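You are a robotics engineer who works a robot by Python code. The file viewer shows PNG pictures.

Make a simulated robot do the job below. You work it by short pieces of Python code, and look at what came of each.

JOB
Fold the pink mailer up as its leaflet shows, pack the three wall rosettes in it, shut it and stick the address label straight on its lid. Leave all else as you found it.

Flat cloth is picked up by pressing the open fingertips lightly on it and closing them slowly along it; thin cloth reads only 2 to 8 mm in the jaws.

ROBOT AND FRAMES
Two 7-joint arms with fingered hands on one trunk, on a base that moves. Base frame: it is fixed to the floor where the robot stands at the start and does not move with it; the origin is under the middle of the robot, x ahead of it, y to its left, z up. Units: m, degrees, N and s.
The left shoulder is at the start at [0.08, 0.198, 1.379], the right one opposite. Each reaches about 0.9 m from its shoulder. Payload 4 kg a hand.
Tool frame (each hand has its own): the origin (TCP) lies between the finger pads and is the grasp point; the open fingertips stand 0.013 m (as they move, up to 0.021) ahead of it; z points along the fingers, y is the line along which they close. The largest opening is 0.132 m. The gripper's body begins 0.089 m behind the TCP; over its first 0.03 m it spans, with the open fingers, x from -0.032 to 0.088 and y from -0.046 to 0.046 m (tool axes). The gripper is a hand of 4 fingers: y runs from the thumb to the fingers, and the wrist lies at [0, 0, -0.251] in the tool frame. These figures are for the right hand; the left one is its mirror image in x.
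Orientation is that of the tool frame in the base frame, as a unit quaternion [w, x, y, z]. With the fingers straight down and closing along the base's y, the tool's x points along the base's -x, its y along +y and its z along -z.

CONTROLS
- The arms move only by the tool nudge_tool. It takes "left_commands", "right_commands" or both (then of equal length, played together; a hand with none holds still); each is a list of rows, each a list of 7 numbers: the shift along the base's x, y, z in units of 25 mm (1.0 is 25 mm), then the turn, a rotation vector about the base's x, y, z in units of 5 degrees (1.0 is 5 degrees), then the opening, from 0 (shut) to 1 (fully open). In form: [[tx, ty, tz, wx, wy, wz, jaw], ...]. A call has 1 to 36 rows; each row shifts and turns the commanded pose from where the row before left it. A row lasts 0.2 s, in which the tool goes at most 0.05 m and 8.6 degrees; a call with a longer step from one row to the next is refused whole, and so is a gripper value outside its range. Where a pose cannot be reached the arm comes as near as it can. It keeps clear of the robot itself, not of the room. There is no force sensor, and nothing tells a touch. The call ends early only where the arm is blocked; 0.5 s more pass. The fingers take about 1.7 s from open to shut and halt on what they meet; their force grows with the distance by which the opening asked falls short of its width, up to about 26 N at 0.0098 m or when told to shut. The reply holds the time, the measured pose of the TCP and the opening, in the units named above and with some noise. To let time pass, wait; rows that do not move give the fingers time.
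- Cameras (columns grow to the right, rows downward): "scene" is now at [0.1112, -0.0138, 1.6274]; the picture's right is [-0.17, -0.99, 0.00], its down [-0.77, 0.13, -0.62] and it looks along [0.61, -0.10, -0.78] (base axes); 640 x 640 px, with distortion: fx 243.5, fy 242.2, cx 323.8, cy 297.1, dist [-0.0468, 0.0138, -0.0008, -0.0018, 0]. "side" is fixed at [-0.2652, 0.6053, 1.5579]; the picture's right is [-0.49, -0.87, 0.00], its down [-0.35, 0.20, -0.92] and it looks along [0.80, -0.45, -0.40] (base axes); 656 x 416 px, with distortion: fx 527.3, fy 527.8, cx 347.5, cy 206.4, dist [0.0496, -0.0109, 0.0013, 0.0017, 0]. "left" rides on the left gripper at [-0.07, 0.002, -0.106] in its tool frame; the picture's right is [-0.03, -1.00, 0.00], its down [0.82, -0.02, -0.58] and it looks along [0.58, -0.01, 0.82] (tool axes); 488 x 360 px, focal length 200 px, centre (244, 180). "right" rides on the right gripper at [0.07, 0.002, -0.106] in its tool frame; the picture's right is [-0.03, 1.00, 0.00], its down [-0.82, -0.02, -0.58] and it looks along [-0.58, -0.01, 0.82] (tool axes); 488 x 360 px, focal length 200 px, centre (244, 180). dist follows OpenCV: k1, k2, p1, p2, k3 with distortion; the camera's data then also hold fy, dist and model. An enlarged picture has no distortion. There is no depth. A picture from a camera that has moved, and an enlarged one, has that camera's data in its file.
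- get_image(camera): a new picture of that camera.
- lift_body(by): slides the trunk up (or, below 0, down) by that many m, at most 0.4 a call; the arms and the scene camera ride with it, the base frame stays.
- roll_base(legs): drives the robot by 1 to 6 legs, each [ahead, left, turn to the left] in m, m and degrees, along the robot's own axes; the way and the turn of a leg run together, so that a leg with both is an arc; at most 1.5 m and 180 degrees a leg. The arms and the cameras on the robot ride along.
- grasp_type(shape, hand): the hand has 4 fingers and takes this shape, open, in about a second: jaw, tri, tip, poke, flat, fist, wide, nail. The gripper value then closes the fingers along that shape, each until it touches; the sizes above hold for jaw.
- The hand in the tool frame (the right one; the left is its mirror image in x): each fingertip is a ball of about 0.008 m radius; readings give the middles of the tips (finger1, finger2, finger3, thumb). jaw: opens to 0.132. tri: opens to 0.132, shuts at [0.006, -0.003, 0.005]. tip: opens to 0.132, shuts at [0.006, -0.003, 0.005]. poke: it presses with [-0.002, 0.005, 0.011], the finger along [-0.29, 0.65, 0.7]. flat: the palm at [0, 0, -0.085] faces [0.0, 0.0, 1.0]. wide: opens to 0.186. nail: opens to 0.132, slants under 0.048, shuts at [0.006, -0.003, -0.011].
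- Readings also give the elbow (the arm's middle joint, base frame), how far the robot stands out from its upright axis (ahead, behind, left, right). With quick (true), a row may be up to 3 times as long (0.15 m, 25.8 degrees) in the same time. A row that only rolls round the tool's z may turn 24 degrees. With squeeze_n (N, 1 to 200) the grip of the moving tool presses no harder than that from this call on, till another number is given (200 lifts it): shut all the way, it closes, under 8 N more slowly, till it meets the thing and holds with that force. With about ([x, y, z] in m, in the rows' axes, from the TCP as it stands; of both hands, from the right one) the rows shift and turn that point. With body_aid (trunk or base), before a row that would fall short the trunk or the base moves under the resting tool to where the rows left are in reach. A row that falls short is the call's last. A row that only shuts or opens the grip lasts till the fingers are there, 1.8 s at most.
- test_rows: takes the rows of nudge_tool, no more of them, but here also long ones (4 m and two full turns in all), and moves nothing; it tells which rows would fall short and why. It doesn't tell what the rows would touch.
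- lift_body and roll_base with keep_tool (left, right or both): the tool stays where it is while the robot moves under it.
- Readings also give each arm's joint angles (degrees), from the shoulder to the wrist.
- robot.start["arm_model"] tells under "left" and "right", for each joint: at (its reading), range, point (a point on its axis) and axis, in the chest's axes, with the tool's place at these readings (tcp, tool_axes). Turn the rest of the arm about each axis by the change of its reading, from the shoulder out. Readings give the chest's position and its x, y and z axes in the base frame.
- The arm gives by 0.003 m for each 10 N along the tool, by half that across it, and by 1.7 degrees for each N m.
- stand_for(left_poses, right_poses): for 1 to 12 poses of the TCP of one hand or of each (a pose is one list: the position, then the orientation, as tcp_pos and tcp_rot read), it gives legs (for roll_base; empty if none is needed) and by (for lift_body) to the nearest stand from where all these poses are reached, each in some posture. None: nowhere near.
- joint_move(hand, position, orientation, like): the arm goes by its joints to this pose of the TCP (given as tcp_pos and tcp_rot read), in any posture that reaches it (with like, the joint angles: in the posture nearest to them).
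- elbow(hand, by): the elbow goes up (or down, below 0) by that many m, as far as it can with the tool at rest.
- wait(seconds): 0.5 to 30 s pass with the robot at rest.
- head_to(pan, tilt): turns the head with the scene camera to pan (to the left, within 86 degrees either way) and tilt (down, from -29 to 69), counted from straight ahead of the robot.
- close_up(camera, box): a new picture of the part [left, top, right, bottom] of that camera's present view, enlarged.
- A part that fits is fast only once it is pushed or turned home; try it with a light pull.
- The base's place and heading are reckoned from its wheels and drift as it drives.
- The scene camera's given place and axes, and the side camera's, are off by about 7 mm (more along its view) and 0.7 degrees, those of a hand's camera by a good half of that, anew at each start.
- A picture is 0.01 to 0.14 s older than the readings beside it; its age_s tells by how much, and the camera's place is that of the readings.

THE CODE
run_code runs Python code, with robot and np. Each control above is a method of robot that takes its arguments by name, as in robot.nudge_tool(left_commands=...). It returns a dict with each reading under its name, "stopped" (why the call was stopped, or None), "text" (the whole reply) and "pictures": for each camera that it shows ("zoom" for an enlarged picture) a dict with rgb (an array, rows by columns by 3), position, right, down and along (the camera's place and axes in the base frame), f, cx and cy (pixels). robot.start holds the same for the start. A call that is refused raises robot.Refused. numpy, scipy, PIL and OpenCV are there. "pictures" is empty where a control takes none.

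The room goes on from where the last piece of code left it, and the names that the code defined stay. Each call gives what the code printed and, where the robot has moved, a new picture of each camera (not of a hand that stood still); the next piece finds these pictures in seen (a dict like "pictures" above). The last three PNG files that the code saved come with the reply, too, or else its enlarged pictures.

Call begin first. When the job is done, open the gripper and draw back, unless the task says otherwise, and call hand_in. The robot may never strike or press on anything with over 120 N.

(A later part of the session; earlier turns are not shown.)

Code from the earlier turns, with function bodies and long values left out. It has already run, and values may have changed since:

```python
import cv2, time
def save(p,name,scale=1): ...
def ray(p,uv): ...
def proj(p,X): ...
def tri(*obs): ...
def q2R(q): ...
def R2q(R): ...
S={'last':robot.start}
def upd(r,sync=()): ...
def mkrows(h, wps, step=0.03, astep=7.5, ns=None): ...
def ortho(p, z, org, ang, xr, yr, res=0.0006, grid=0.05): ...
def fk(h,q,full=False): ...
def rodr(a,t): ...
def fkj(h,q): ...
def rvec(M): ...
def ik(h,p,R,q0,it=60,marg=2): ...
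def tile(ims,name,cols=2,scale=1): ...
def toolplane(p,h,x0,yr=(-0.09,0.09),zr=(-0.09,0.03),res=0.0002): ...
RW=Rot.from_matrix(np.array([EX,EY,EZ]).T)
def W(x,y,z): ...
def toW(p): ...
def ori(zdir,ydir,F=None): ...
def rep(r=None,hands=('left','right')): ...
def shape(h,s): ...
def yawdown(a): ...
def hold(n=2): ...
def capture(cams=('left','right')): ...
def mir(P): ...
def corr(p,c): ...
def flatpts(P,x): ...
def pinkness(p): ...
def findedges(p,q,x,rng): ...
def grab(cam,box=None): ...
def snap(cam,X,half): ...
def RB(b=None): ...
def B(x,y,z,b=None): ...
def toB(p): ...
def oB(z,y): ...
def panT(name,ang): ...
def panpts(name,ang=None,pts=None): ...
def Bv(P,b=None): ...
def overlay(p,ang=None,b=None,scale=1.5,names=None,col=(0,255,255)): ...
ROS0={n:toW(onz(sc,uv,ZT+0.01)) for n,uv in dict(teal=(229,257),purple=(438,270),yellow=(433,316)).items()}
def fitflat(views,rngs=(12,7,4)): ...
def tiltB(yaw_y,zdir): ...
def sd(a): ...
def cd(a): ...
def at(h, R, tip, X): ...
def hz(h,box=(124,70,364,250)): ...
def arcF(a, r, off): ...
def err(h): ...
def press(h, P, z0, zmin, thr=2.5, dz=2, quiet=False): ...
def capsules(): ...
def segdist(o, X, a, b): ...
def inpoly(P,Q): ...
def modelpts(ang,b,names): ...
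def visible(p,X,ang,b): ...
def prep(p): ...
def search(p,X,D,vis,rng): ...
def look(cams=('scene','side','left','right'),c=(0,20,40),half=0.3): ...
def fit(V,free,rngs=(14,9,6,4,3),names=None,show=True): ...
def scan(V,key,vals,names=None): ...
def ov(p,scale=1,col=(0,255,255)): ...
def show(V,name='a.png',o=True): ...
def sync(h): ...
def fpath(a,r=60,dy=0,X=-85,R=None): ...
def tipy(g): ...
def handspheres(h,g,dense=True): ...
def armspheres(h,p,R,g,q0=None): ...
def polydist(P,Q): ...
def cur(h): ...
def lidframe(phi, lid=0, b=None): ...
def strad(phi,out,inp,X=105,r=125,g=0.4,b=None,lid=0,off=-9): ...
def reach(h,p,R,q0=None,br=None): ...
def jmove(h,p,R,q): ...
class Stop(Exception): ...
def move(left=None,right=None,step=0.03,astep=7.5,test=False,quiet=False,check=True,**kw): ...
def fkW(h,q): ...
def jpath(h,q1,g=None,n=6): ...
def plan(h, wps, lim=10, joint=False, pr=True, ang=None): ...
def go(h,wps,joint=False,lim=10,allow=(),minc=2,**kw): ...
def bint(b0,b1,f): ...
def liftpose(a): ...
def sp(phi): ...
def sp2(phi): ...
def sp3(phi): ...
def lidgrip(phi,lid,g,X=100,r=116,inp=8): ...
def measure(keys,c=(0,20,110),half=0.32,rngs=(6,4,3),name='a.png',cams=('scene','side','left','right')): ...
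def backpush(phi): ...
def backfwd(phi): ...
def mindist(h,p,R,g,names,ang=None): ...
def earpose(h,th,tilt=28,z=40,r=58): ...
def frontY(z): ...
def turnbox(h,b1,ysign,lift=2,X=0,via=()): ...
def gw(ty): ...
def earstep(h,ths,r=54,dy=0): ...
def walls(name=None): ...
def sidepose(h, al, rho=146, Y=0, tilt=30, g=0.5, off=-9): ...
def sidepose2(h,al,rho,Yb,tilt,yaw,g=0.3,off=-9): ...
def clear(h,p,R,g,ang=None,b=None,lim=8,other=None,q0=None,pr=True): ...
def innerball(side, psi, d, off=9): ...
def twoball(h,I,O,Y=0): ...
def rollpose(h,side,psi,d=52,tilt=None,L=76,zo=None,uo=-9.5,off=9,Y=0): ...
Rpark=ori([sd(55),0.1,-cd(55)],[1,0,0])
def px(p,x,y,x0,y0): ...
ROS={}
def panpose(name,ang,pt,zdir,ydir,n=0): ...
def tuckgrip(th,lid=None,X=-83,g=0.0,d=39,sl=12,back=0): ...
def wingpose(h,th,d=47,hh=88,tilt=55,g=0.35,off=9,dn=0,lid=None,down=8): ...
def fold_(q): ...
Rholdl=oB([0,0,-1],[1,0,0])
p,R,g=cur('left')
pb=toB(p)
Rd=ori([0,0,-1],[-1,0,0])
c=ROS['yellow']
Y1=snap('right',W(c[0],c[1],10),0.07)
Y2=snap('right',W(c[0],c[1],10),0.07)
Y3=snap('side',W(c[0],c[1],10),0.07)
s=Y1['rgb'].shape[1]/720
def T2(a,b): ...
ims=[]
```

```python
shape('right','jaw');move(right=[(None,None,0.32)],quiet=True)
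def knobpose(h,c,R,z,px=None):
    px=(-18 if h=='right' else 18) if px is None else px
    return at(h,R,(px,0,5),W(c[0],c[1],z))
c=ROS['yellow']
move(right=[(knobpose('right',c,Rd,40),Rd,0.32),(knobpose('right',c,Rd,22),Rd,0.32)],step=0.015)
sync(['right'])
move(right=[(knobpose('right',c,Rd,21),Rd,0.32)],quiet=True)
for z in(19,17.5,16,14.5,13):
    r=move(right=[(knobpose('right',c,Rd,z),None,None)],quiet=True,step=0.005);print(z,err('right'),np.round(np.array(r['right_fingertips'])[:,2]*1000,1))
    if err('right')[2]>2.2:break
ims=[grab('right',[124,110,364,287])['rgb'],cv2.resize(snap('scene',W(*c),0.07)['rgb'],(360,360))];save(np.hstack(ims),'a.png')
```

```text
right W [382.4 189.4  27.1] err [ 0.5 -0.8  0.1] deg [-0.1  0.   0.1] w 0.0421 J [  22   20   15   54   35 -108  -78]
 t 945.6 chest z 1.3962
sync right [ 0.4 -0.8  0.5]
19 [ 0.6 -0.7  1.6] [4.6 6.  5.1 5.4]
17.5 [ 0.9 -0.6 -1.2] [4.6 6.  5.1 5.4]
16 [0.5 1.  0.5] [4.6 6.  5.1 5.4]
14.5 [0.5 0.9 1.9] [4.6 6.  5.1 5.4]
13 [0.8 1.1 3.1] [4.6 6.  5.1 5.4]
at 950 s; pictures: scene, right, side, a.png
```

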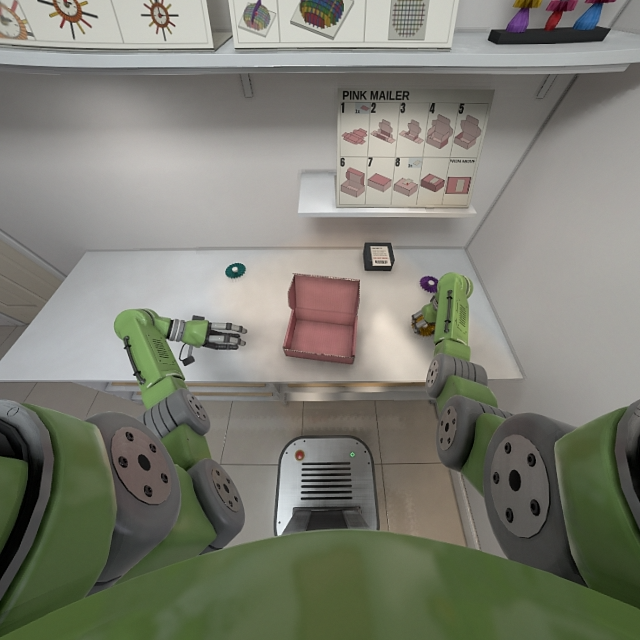

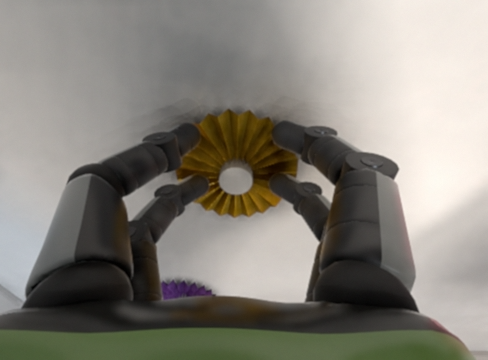

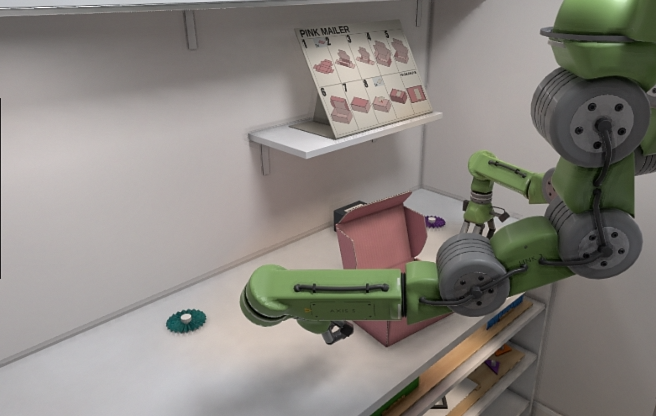

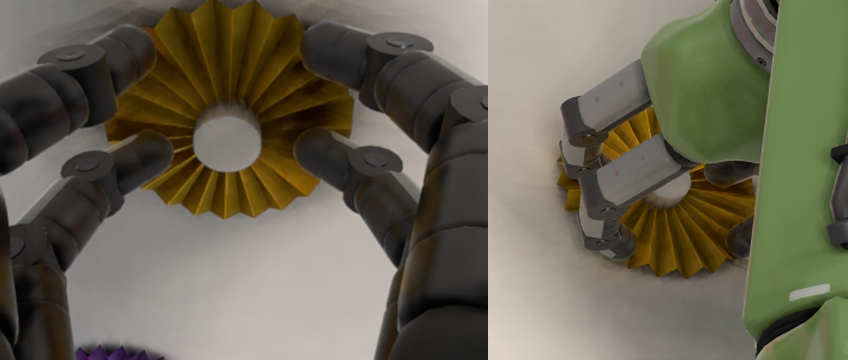

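```python
move(right=[(knobpose('right',c,Rd,15.3),None,None)],quiet=True)
r=move(right=[(None,None,0.0)],squeeze_n=6);r=robot.wait(seconds=1.0);S['last']=r;print(r['right_fingertips'],r['right_grip_width'])
a=grab('right',[124,110,364,287])['rgb']
r=move(right=[(knobpose('right',c,Rd,27),None,None)],step=0.004);r=robot.wait(seconds=1.5);S['last']=r;print(r['right_fingertips'],r['right_grip_width'])
ims=[a,grab('right',[124,110,364,287])['rgb'],cv2.resize(snap('scene',W(*c),0.07)['rgb'],(360,360))];save(np.hstack(ims),'a.png')
```

```text
right W [382.  192.   21.4] err [0.1 1.8 1.1] deg [ 0.1 -0.1  0.1] w 0.004 J [  22   21   14   53   34 -106  -78]
 t 952.6 chest z 1.3958
[[0.0182, 0.0063, 0.0051], [-0.0178, 0.0119, 0.0046], [-0.0177, -0.0225, 0.0055], [0.0193, -0.0048, 0.0052]] 0.0046
right W [382.2 190.9  30.5] err [ 0.3  0.7 -1.5] deg [-0.  -0.1 -0. ] w 0.0046 J [  22   20   16   54   35 -108  -77]
 t 954.5 chest z 1.3958
[[0.0182, 0.0063, 0.0051], [-0.0178, 0.0119, 0.0046], [-0.0177, -0.0225, 0.0055], [0.0193, -0.0048, 0.0052]] 0.0046
at 956 s; pictures: scene, right, side, a.png
```

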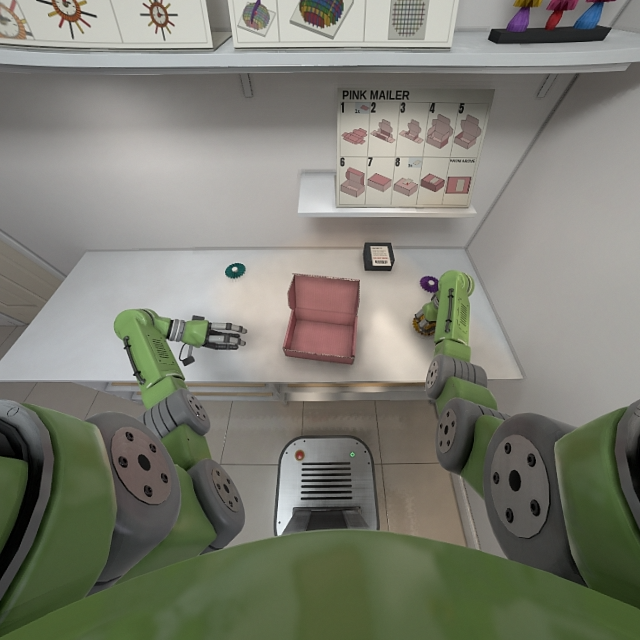

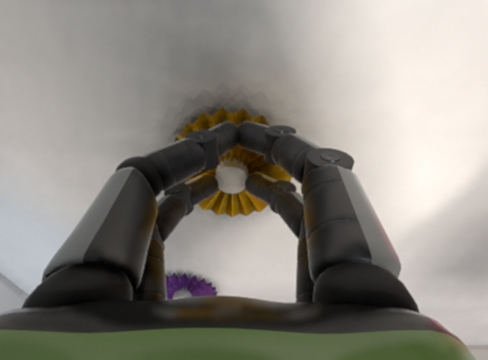

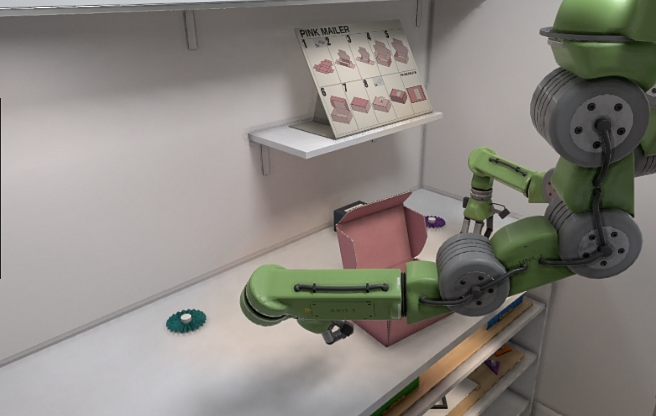

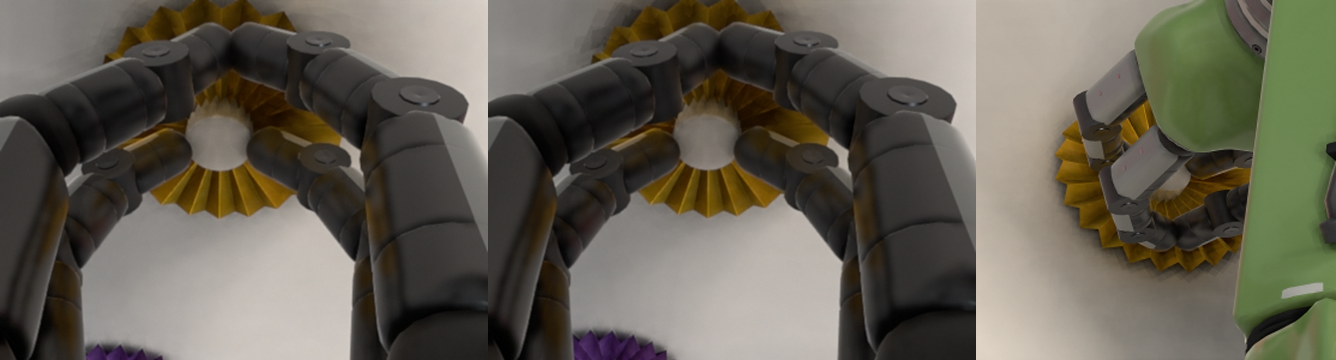

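```python
def intool(h,pic,uv,ztool):
    r=S['last'];p=np.array(r[h+'_tcp_pos']);R=q2R(r[h+'_tcp_rot']);o,d=ray(pic,uv)
    o=R.inv().apply(o-p)*1000;d=R.inv().apply(d);return o+d*(ztool-o[2])/d[2]
pk=grab('right',[124,110,364,287]);print(intool('right',pk,(217.5,144),7))
KT=np.array([-18,-5.0,5]);Rb_=oB([0,0,-1],[-1,0,0])
def kp(X,Y,z,R=None): R=R or Rb_;return at('right',R,KT,B(X,Y,z)),R,None
p,R,g=cur('right')
wps=[(p+[0,0,0.09],Rd,None),kp(170,-40,120),kp(50,-25,120),kp(50,15,100),kp(50,22,60)]
go('right',wps,step=0.012,astep=3)
V=look(c=(20,10,40),half=0.16);fit(V,['x','y','th','back','front','lid'],rngs=(4,3));show(V,'a.png',o=False)
```

```text
[-18.1536  -3.0727   7.    ]
right W [ 37.5 152.2  62.5] err [ 0.6  1.5 -2.5] deg [ 0.1 -0.  -0.3] w 0.0 J [ -22    1   38   57   40 -118  -20]
 t 967.0 chest z 1.3955
fit {'x': -8.4, 'y': 153.6, 'th': -8.5, 'back': 84.7, 'front': 86.8, 'lid': -12.0} score 0.392
at 967 s; pictures: scene, right, side, a.png
```

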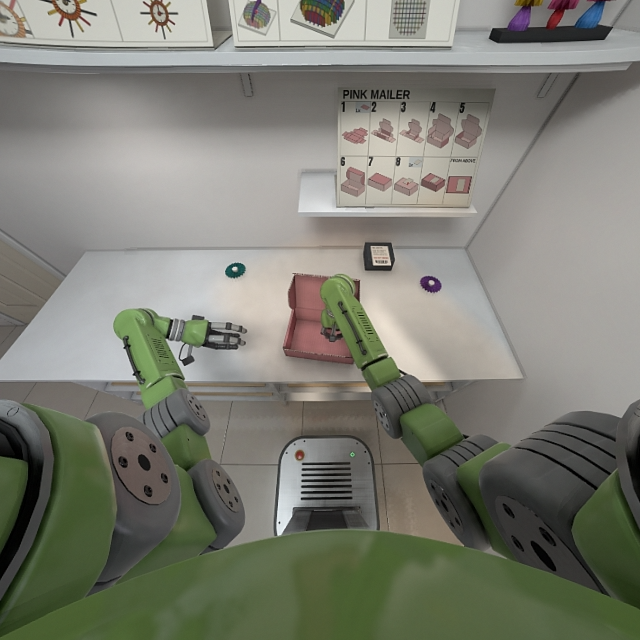

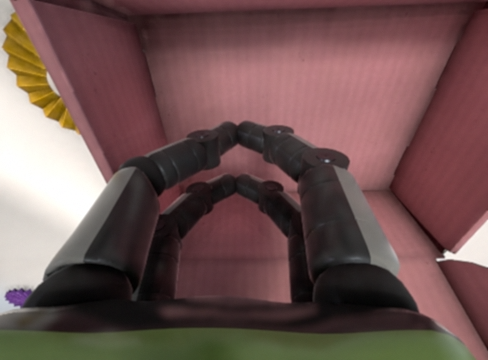

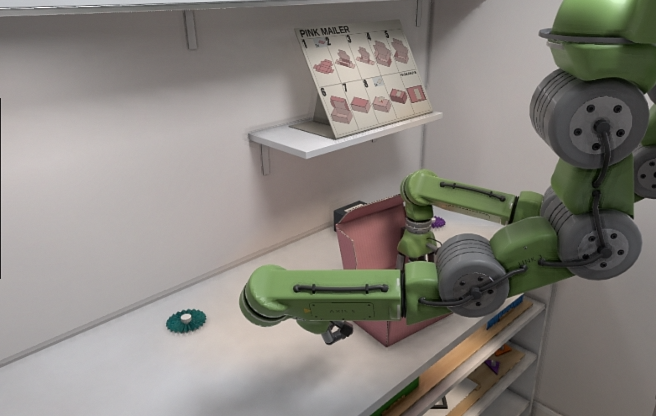

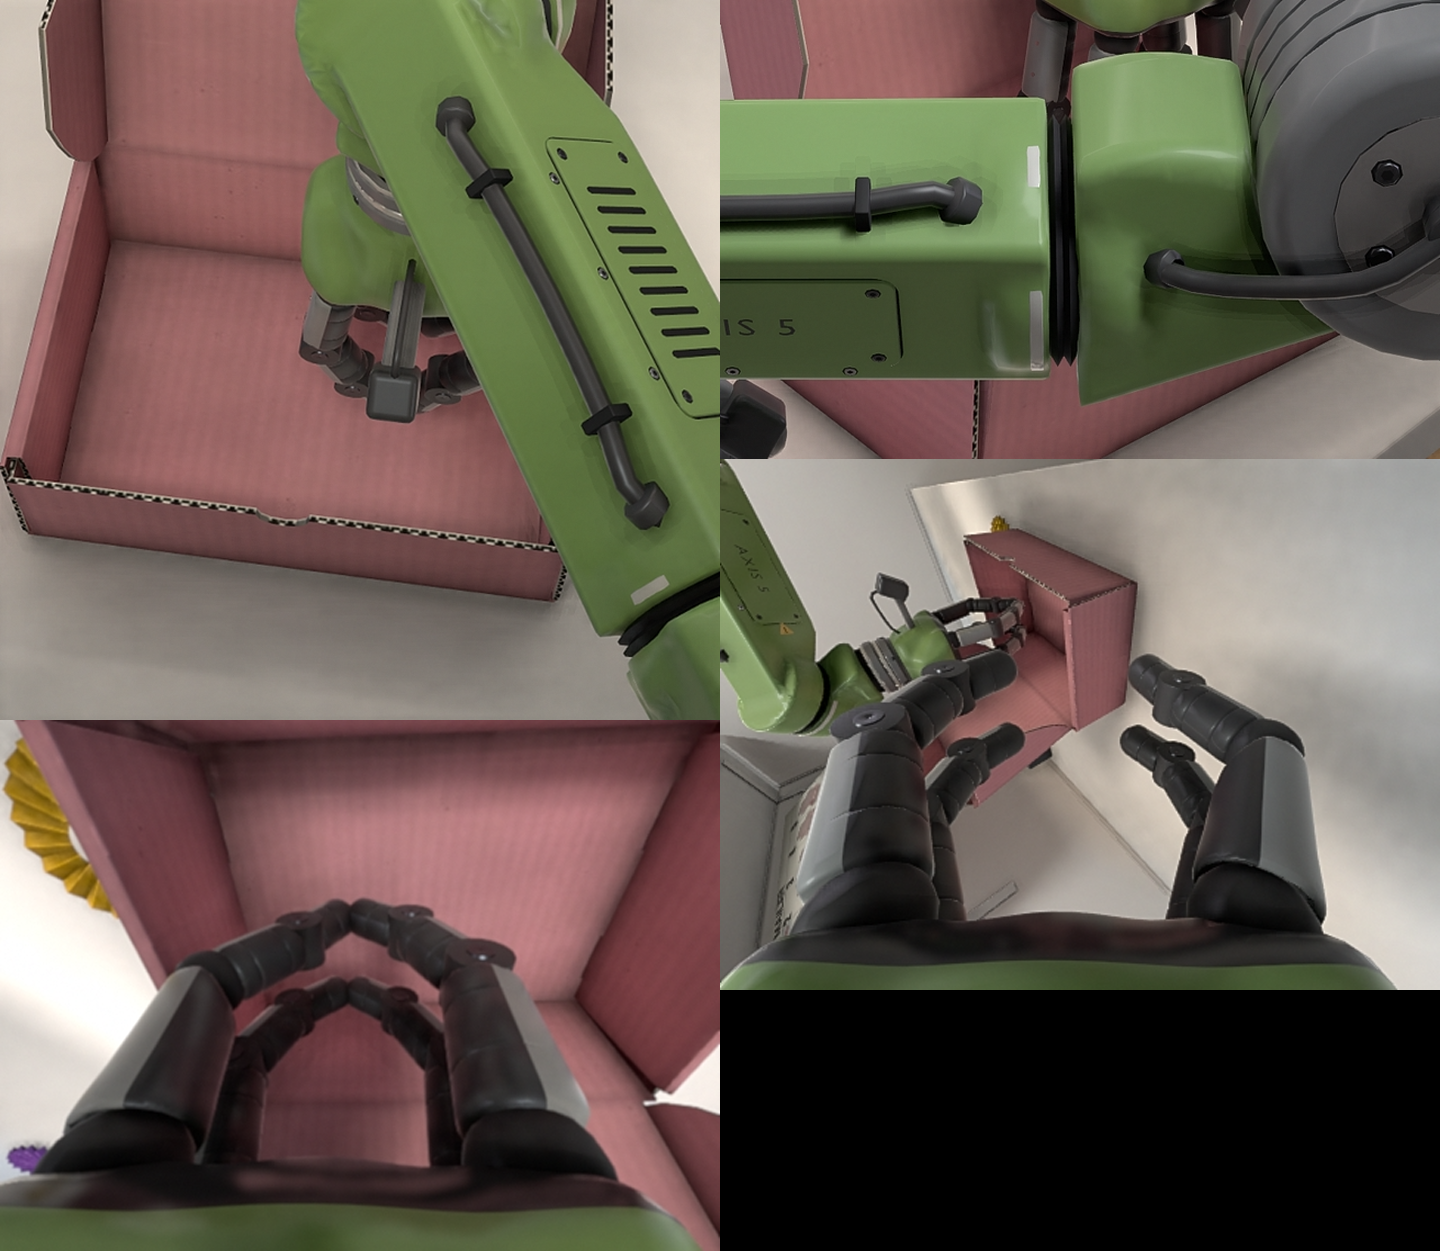

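```python
go('right',[kp(50,-20,125),(W(260,110,135),ori([-0.15,0,-1],[-1,0,0]),0.6)],step=0.025,squeeze_n=200,quiet=True)
p=snap('right',W(150,110,5),0.09);p2=snap('scene',W(150,110,5),0.09)
save(np.hstack([p['rgb'],cv2.resize(p2['rgb'],(360,360))]),'a.png')
ims=[]
for s_ in('flat','wide','poke','fist'):
    r=shape('right',s_);print(s_,r['right_grip_width'],np.round(np.array(r['right_fingertips'])*1000).astype(int).tolist())
    for g in(0.6,0.3,0.15):
        r=move(right=[(None,None,g)],quiet=True);r=robot.wait(seconds=0.6);S['last']=r;print('  ',g,r['right_grip_width'],np.round(np.array(r['right_fingertips'])*1000).astype(int).tolist())
    ims.append(grab('right')['rgb'])
save(np.vstack([np.hstack(ims[:2]),np.hstack(ims[2:])]),'b.png');r=shape('right','jaw')
```

```text
flat 0.0 [[18, 32, 16], [-18, 12, 15], [-18, -12, 16], [18, 21, 3]]
   0.6 0.0 [[17, 34, 16], [-18, 9, 14], [-18, -10, 14], [19, 24, 1]]
   0.3 0.0 [[17, 34, 16], [-18, 9, 14], [-18, -10, 14], [19, 24, 1]]
   0.15 0.0 [[17, 34, 16], [-18, 9, 14], [-18, -10, 14], [19, 24, 1]]
wide 0.1752 [[18, 95, -6], [-18, 94, -6], [-18, -95, -5], [20, -97, -10]]
   0.6 0.1098 [[18, 64, 5], [-19, 64, 5], [-18, -64, 5], [19, -64, 5]]
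   0.3 0.0561 [[18, 36, 5], [-18, 36, 6], [-18, -36, 5], [19, -36, 5]]
   0.15 0.0276 [[18, 22, 4], [-18, 21, 6], [-17, -21, 4], [18, -22, 5]]
poke 0.0 [[19, 10, -32], [-18, 9, -30], [-18, -9, -30], [1, 3, 5]]
   0.6 0.0 [[18, 11, -33], [-18, 11, -33], [-17, -10, -32], [1, 1, 5]]
   0.3 0.0 [[18, 11, -33], [-18, 11, -33], [-17, -10, -32], [1, 1, 5]]
   0.15 0.0 [[18, 11, -33], [-18, 11, -33], [-17, -10, -32], [1, 1, 5]]
fist 0.0 [[18, -21, -8], [-18, 1, 5], [-18, -7, 9], [9, 12, -7]]
   0.6 0.0 [[18, -23, -8], [-18, -12, -92], [-18, 15, -38], [9, 9, -7]]
   0.3 0.0 [[18, -23, -8], [-18, -12, -92], [-18, 15, -38], [9, 9, -7]]
   0.15 0.0 [[18, -23, -8], [-18, -11, -92], [-18, 15, -38], [9, 9, -7]]
at 1037 s; pictures: scene, right, side, a.png, b.png
```

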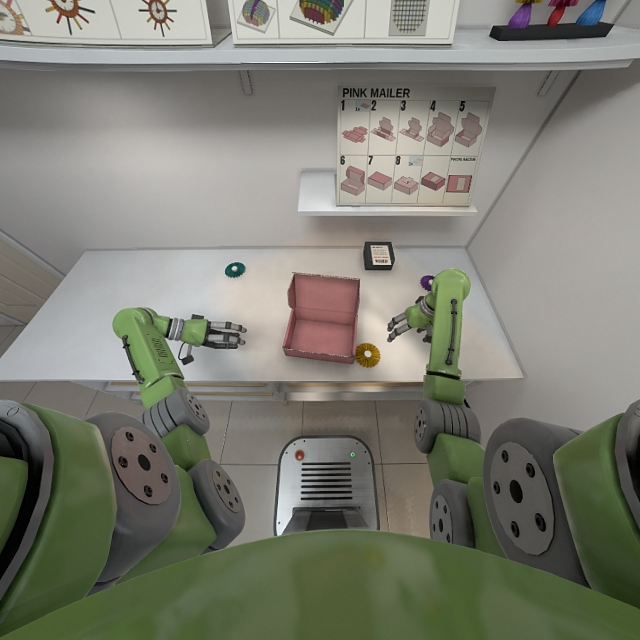

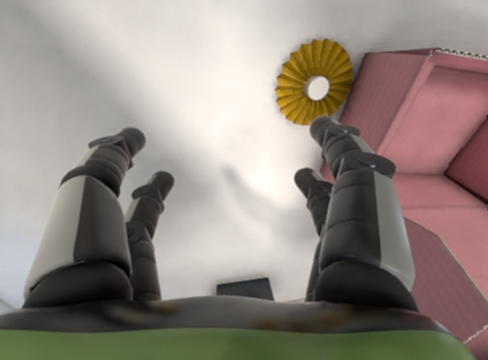

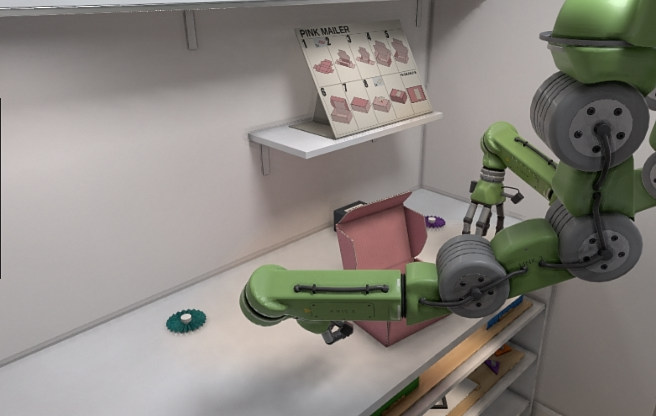

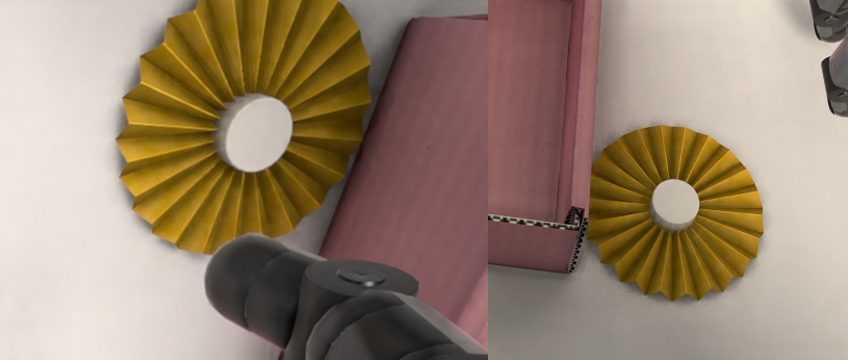

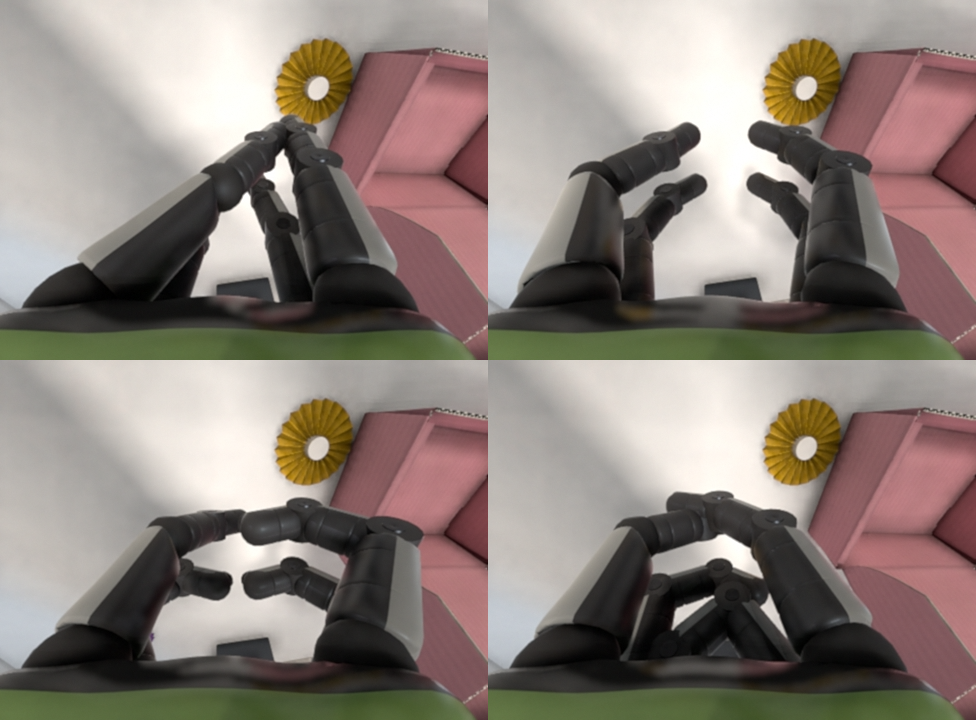

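```python
from scipy import ndimage
def findknob(pic,guess,z=14.2,rad=11):
    # centre of the white knob top, from a top view resampled at the knob's height
    res=0.25;xs=np.arange(-30,30,res);XX,YY=np.meshgrid(xs,xs)
    P=np.array([W(guess[0],guess[1],z)])+RW.apply(np.c_[XX.ravel(),YY.ravel(),0*XX.ravel()]/1000)
    uv=proj(pic,P).reshape(*XX.shape,2).astype(np.float32);im=cv2.remap(pic['rgb'],uv[...,0],uv[...,1],cv2.INTER_LINEAR).astype(float)
    wv=im.min(2);rr=np.hypot(*np.meshgrid(np.arange(-64,65),np.arange(-64,65)))*res
    K=(rr<12)/(rr<12).sum()-((rr>=12)&(rr<14.5))/((rr>=12)&(rr<14.5)).sum()
    sc=cv2.filter2D(wv,-1,K,borderType=cv2.BORDER_REPLICATE);i,j=np.unravel_index(sc.argmax(),sc.shape)
    return np.array([guess[0]+xs[j],guess[1]+xs[i],z]),round(sc.max(),1)
pa=snap('right',W(150,85,5),0.07);pb_=snap('scene',W(150,85,5),0.07)
print(findknob(pa,(150,85)),findknob(pb_,(150,85)))
c=findknob(pa,(150,85))[0];ROS['yellow']=c;ROS0['yellow']=np.array([2000,2000,10.])
Rk=oB([0,0,-1],[0,-1,0])
go('right',[(knobpose('right',c+[30,0,0],Rk,110),Rk,0.32),(knobpose('right',c,Rk,100),Rk,0.32),(knobpose('right',c,Rk,40),Rk,0.32)],step=0.02)
sync(['right']);pa=snap('right',W(*c),0.06);c=findknob(pa,c)[0];print(c)
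move(right=[(knobpose('right',c,Rk,20),Rk,0.27)],step=0.01)
def meanerr(h,n=3):
    e=[]
    for _ in range(n): S['last']=robot.wait(seconds=0.5);e.append(err(h))
    return np.round(np.mean(e,0),1)
print(meanerr('right'))
for z in(17,15.5,14):
    move(right=[(knobpose('right',c,Rk,z),None,None)],quiet=True,step=0.005);print(z,meanerr('right'))
save(grab('right',[124,110,364,287])['rgb'],'a.png')
```

```text
(array([152.25,  94.5 ,  14.2 ]), np.float64(136.4)) (array([152. ,  93. ,  14.2]), np.float64(124.4))
right W [167.4  93.8  42.8] err [-2.7  1.9 -2.2] deg [-0.3 -0.   0.3] w 0.0431 J [  -5  -11   27   84   44 -125 -123]
 t 1040.3 chest z 1.3912
sync right [-2.5  1.6 -2. ]
[151.75  92.75  14.2 ]
right W [171.2  89.8  25.3] err [ 1.6 -0.3  0.3] deg [-0.3 -0.   0.3] w 0.0357 J [  -5  -10   25   82   40 -119 -127]
 t 1042.7 chest z 1.3959
[ 1.5 -0.3  0.6]
17 [ 0.8 -0.3  0.9]
15.5 [ 2.3  0.7 -0.2]
14 [2.4 0.8 1.2]
at 1050 s; pictures: scene, right, side, a.png
```

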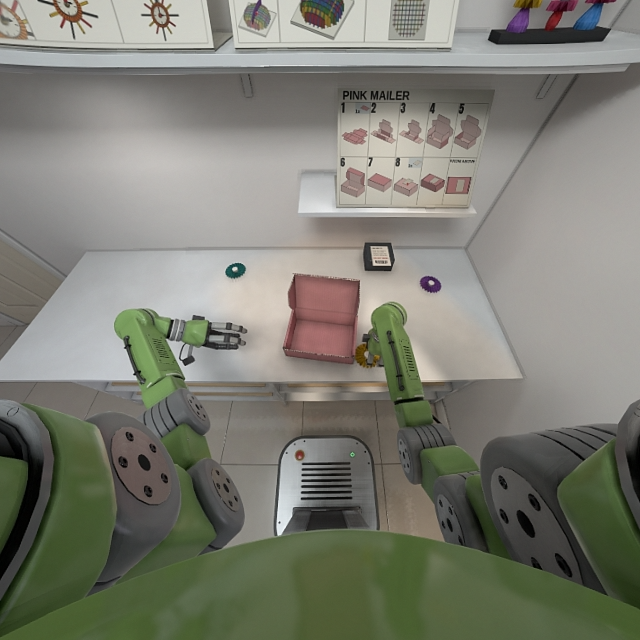

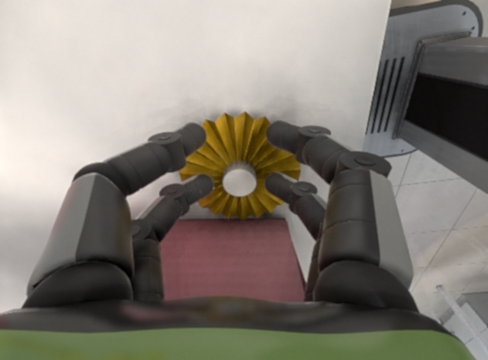

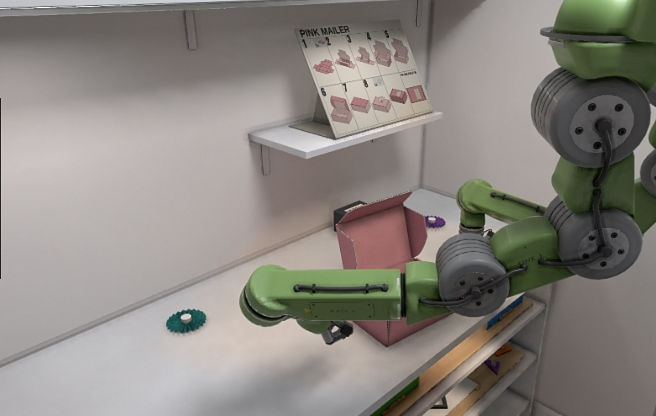

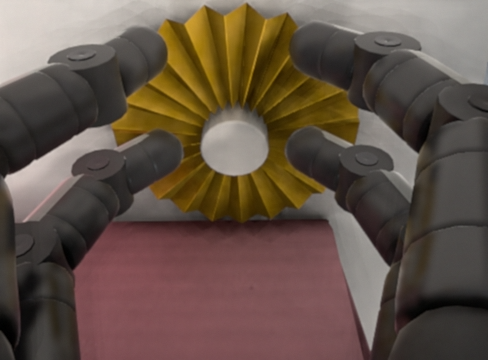

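```python
def knobpx(h):
    p=grab(h,[204,150,284,209]);im=p['rgb'].astype(float);wv=cv2.GaussianBlur(im.min(2),(0,0),2)
    m=(wv>0.8*wv[100:260,150:340].max())&(im.max(2)-im.min(2)<45);lab,n=ndimage.label(m);k=lab[180,244] or np.bincount(lab[120:240,180:310].ravel())[1:].argmax()+1
    y,x=ndimage.center_of_mass(lab==k);return p['rgb'],(round(x,1),round(y,1),int((lab==k).sum()))
r=move(right=[(None,None,0.0)],squeeze_n=2.5);r=robot.wait(seconds=1.0);S['last']=r;print(r['right_fingertips'],r['right_grip_width'])
ims=[];a,k=knobpx('right');ims.append(a);print(k)
move(right=[(knobpose('right',c,Rk,21),None,None),(knobpose('right',c+[25,0,0],Rk,21),None,None)],step=0.008,quiet=True)
for i in range(5):
    a,k=knobpx('right');ims.append(a);print(S['last']['t'],k,S['last']['right_fingertips'][1:3]);S['last']=robot.wait(seconds=4)
save(np.vstack([np.hstack(ims[:3]),np.hstack(ims[3:6])]),'a.png')
```

```text
right W [171.1  90.3  20.9] err [1.5 0.2 1.9] deg [ 0.1 -0.1  0.3] w 0.0047 J [  -5  -10   25   81   40 -118 -127]
 t 1051.8 chest z 1.3969
[[0.0181, 0.0063, 0.0049], [-0.0179, 0.0182, 0.0051], [-0.0178, -0.0173, 0.0043], [0.0177, -0.0064, 0.0059]] 0.0059
(np.float64(218.6), np.float64(199.5), 20951)
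1054.2 (np.float64(219.3), np.float64(238.6), 8624) [[-0.0178, 0.0187, 0.0056], [-0.0178, -0.0173, 0.0043]]
1058.2 (np.float64(219.8), np.float64(240.0), 8331) [[-0.0178, 0.0187, 0.0056], [-0.0178, -0.0173, 0.0043]]
1062.2 (np.float64(219.7), np.float64(239.9), 8320) [[-0.0178, 0.0187, 0.0056], [-0.0178, -0.0173, 0.0043]]
1066.2 (np.float64(219.6), np.float64(239.7), 8385) [[-0.0178, 0.0187, 0.0056], [-0.0178, -0.0173, 0.0043]]
1070.2 (np.float64(219.7), np.float64(240.3), 8223) [[-0.0178, 0.0187, 0.0056], [-0.0178, -0.0173, 0.0043]]
at 1074 s; pictures: scene, right, side, a.png
```

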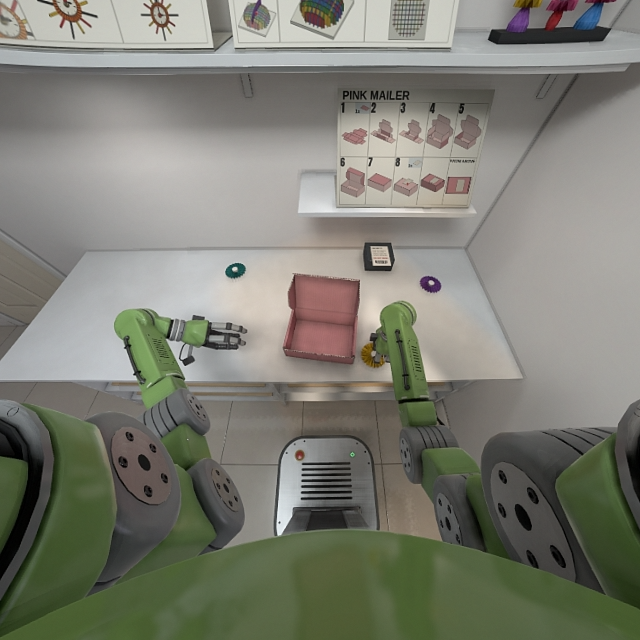

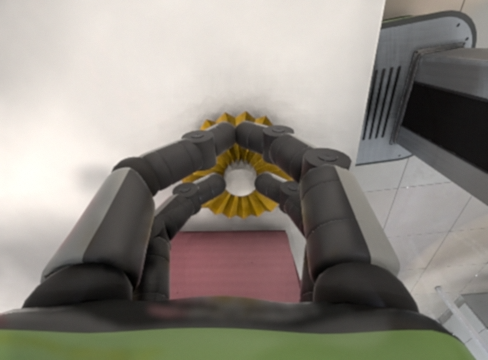

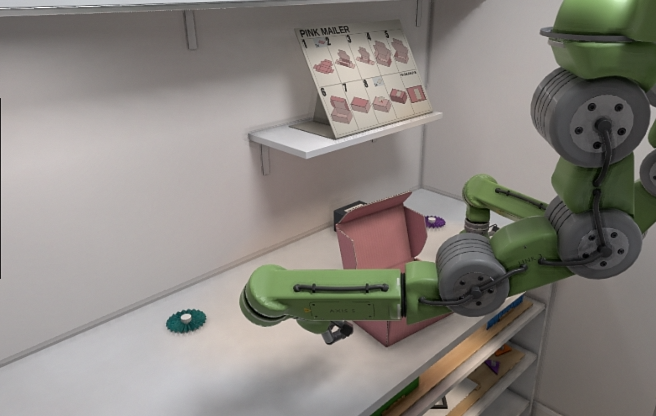

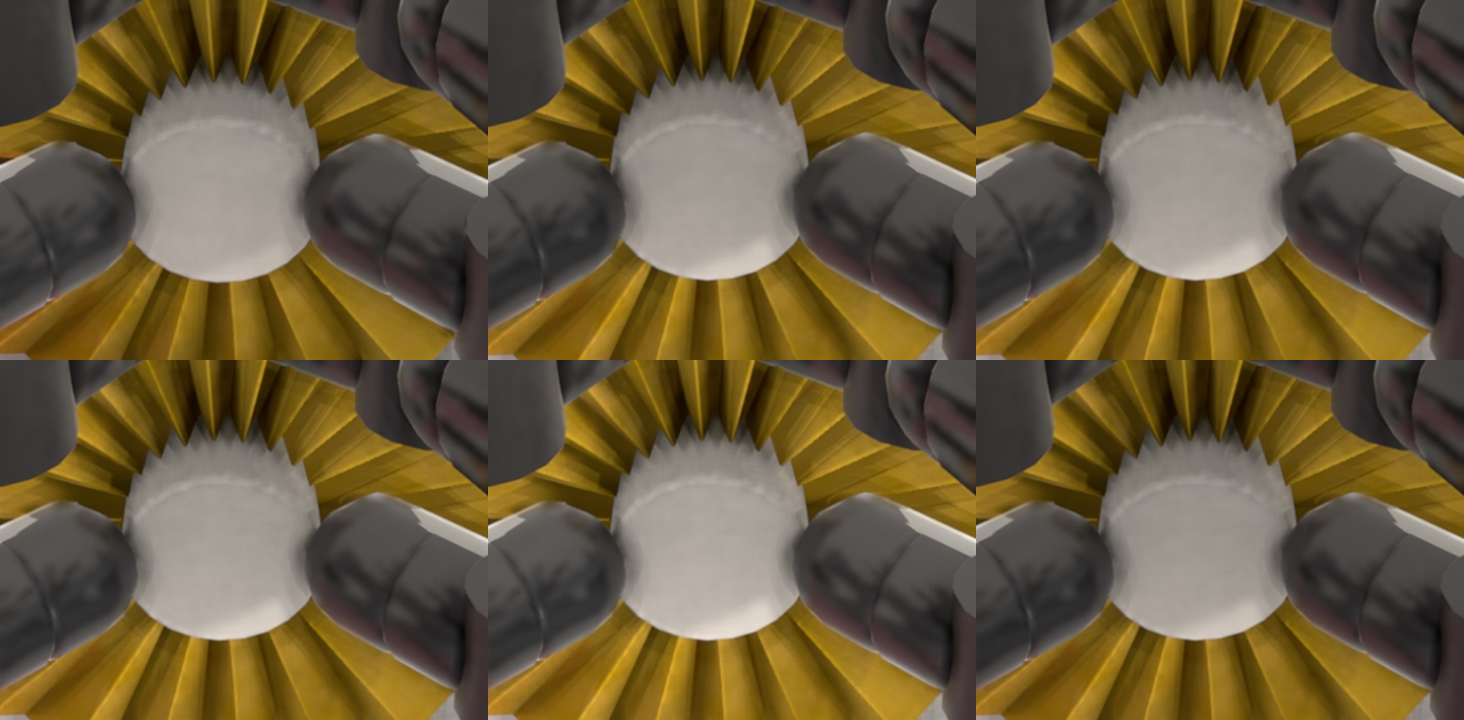

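```python
KT=np.array([-18,0.5,5]);Rb_=oB([0,0,-1],[-1,0,0])
def kq(X,Y,z,R): return at('right',R,KT,B(X,Y,z)),R,None
print(toB(cur('right')[0]))
ims=[knobpx('right')[0]]
go('right',[kq(260,-10,22,Rk),kq(260,20,22,Rb_),kq(185,-25,22,Rb_)],step=0.012,astep=5)
ims.append(knobpx('right')[0]);print(S['last']['right_fingertips'])
ims.append(cv2.resize(snap('scene',B(185,-25,10),0.09)['rgb'],(360,360)))
save(np.hstack(ims),'a.png')
```

```text
[210.1 -32.8  26. ]
right W [171.5  80.8  28.7] err [ 2.8 -2.8  1.7] deg [-0.1  0.1  0.1] w 0.0055 J [  -5  -18   37   76   40 -118  -37]
 t 1081.1 chest z 1.393
[[0.0181, 0.0063, 0.0049], [-0.0178, 0.0187, 0.0056], [-0.0177, -0.0161, 0.005], [0.0177, -0.0064, 0.0059]]
at 1081 s; pictures: scene, right, side, a.png
```

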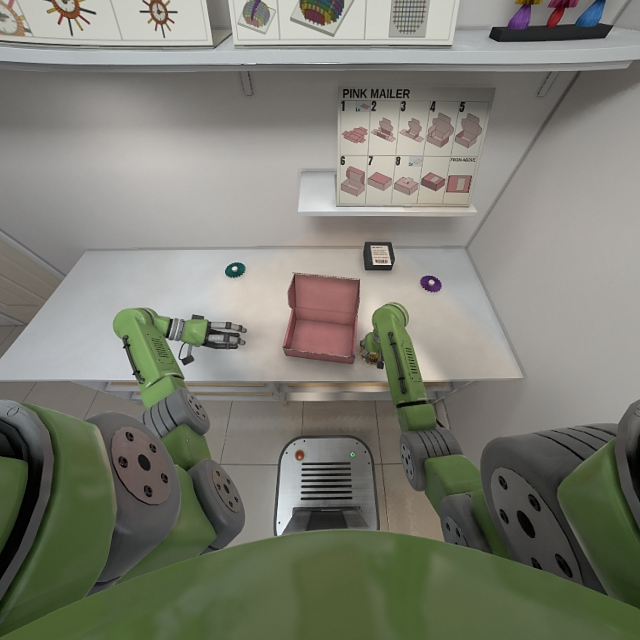

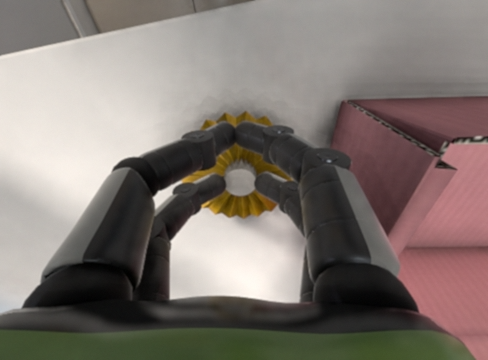

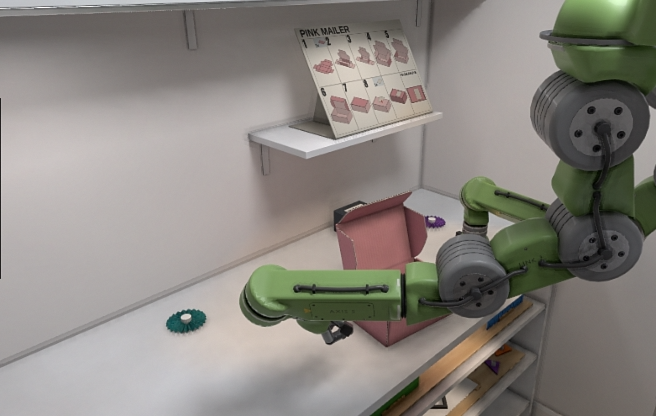

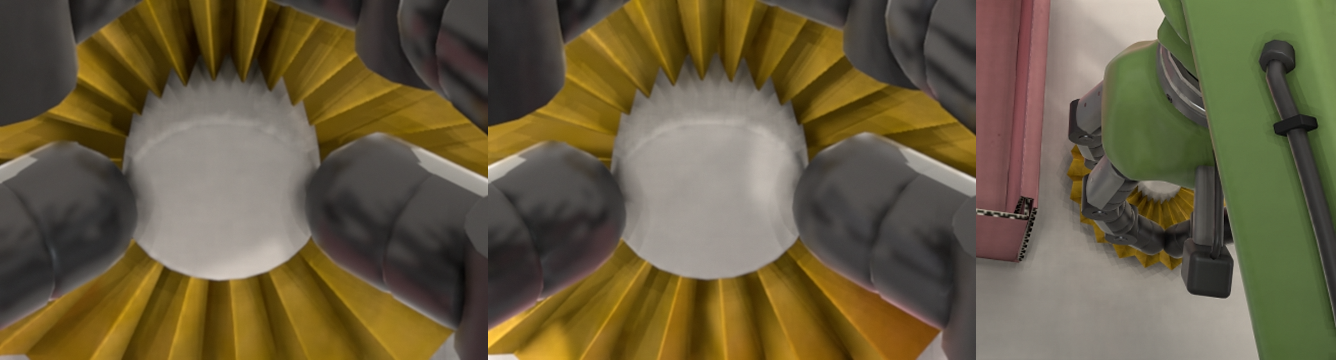

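```python
go('right',[kq(182,-25,102,Rb_),kq(52,-22,102,Rb_),kq(50,0,70,Rb_),kq(50,22,30,Rb_)],step=0.012,astep=5)
ims=[knobpx('right')[0],grab('right')['rgb'],cv2.resize(snap('scene',B(30,10,10),0.12)['rgb'],(360,360))];print(S['last']['right_fingertips'])
save(np.hstack(ims),'a.png')
```

```text
right W [ 43.2 148.7  36. ] err [ 1.1 -1.4  1. ] deg [-0.1  0.1  0.1] w 0.0054 J [ -21    2   35   56   37 -113  -24]
 t 1087.0 chest z 1.3936
[[0.0181, 0.0063, 0.0049], [-0.0178, 0.0187, 0.0056], [-0.0177, -0.0161, 0.005], [0.0177, -0.0064, 0.0059]]
at 1087 s; pictures: scene, right, side, a.png
```

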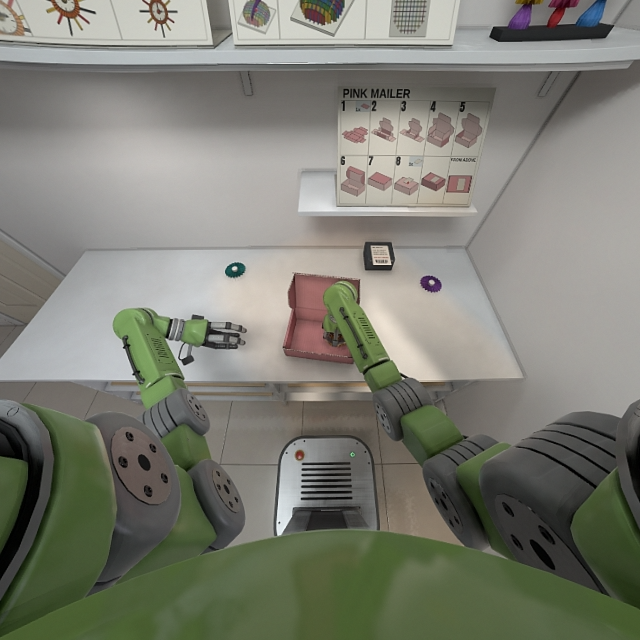

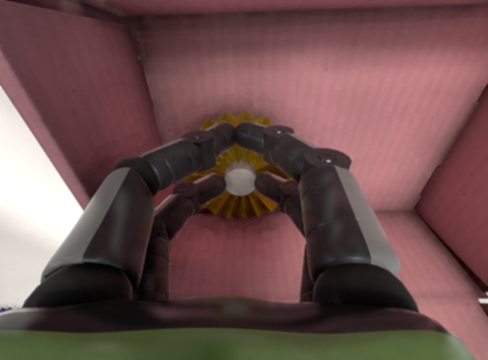

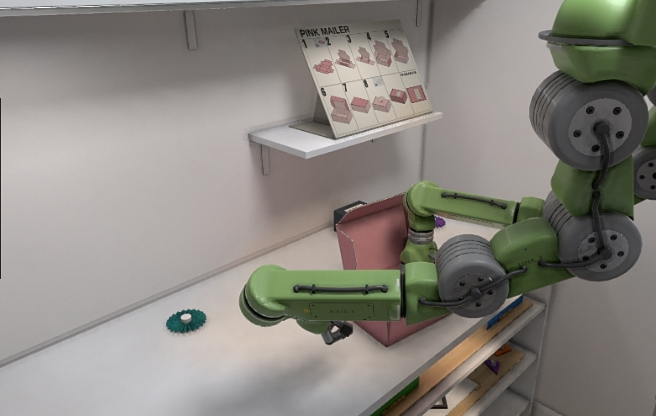

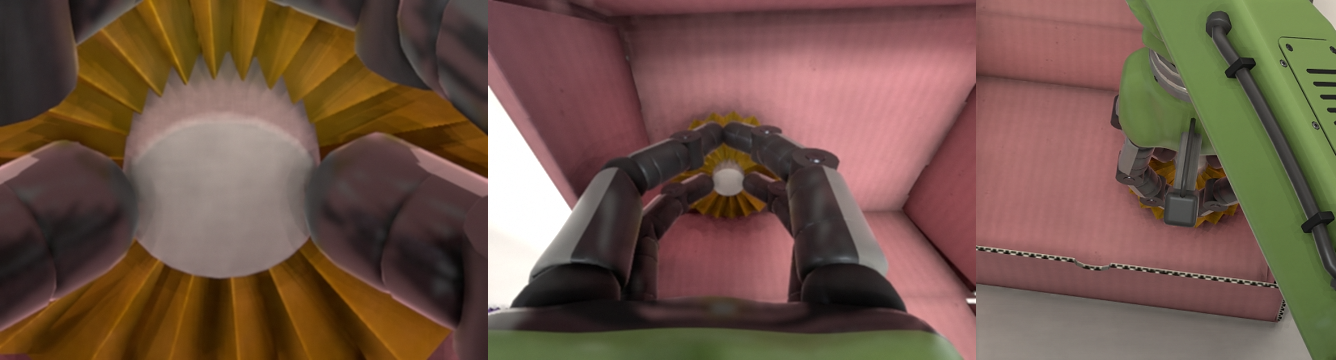

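```python
move(right=[kq(49,24,17.5,Rb_)],step=0.005,quiet=True)
move(right=[(None,None,0.24)],squeeze_n=200,quiet=True);robot.wait(seconds=0.5)
go('right',[kq(48,15,60,Rb_),kq(48,-25,115,Rb_),(W(250,130,135),ori([0,0,-1],[-1,0,0]),0.3)],step=0.025,minc=-1)
V=look(c=(0,0,40),half=0.17);fit(V,['x','y','th','back','front','lid'],rngs=(4,3))
k=findknob(V[0],toW(B(49,24,0)),z=16.2);print(k,toB(W(*k[0])));save(V[0]['rgb'],'a.png')
cz=S['last']['chest position'][2];ch=toW(S['last']['chest position'])
for n,t in(('purple',25),('purple',35),('teal',50),('teal',55),('teal',60)):
    hh='left' if n=='teal' else 'right';sh=np.array([ch[0]+(-198 if hh=='left' else 198),ch[1]+80]);d=ROS[n][:2]-sh;d/=np.linalg.norm(d)
    R=ori([d[0]*sd(t),d[1]*sd(t),-cd(t)],[-d[1],d[0],0] if hh=='left' else [d[1],-d[0],0])
    for czz in(1.26,1.20,1.15):
        S['dz']=czz-cz;print(n,t,czz,reach(hh,knobpose(hh,ROS[n],R,15),R,[15,40,20,20,20,-60,100]))
S['dz']=0
```

```text
plan right [   7  -12   50   71   55 -141  -43] {'stripR:Mm': 10, 'stripR:Mp': 8, 'inR:Mm': 10, 'inR:Mp': 8}
right W [252.9 128.6 136.3] err [ 2.9 -1.4  1.3] deg [ 0.3  0.4 -0.1] w 0.0398 J [   8  -13   52   71   56 -142  -42]
 t 1093.1 chest z 1.3861
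fit {'x': -7.6, 'y': 153.3, 'th': -8.3, 'back': 83.6, 'front': 86.6, 'lid': -9.8} score 0.374
(array([ 46.65, 168.9 ,  16.2 ]), np.float64(101.5)) [51.4 23.3 16.2]
purple 25 1.26 (False, array([ 21.,  77., -15.,  13.,  15., -58., 105.]))
purple 25 1.2 (False, array([ 21.,  77., -12.,  19.,  19., -69., 109.]))
purple 25 1.15 (True, array([ 21.,  68.,  11.,  11.,  22., -77., 112.]))
purple 35 1.26 (True, array([ 21.,  49.,  15.,  18.,  15., -55., 105.]))
purple 35 1.2 (True, array([ 21.,  43.,  28.,  20.,  18., -67., 108.]))
purple 35 1.15 (True, array([ 21.,  43.,  35.,  21.,  21., -75., 111.]))
teal 50 1.26 (False, array([ 15.,  73., -16.,  10.,   5., -19.,  95.]))
teal 50 1.2 (True, array([ 15.,  53.,  12.,  20.,  10., -40., 100.]))
teal 50 1.15 (True, array([ 15.,  48.,  23.,  22.,  13., -50., 103.]))
teal 55 1.26 (False, array([ 15.,  65., -13.,  18.,   5., -17.,  94.]))
teal 55 1.2 (True, array([ 15.,  45.,  17.,  24.,   9., -36.,  99.]))
teal 55 1.15 (True, array([ 15.,  41.,  27.,  25.,  12., -45., 101.]))
teal 60 1.26 (True, array([ 15.,  60.,  -8.,  17.,   3., -11.,  92.]))
teal 60 1.2 (True, array([ 15.,  40.,  20.,  25.,   8., -29.,  97.]))
teal 60 1.15 (True, array([ 15.,  36.,  29.,  29.,  10., -39., 100.]))
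at 1093 s; pictures: scene, right, side, a.png
```

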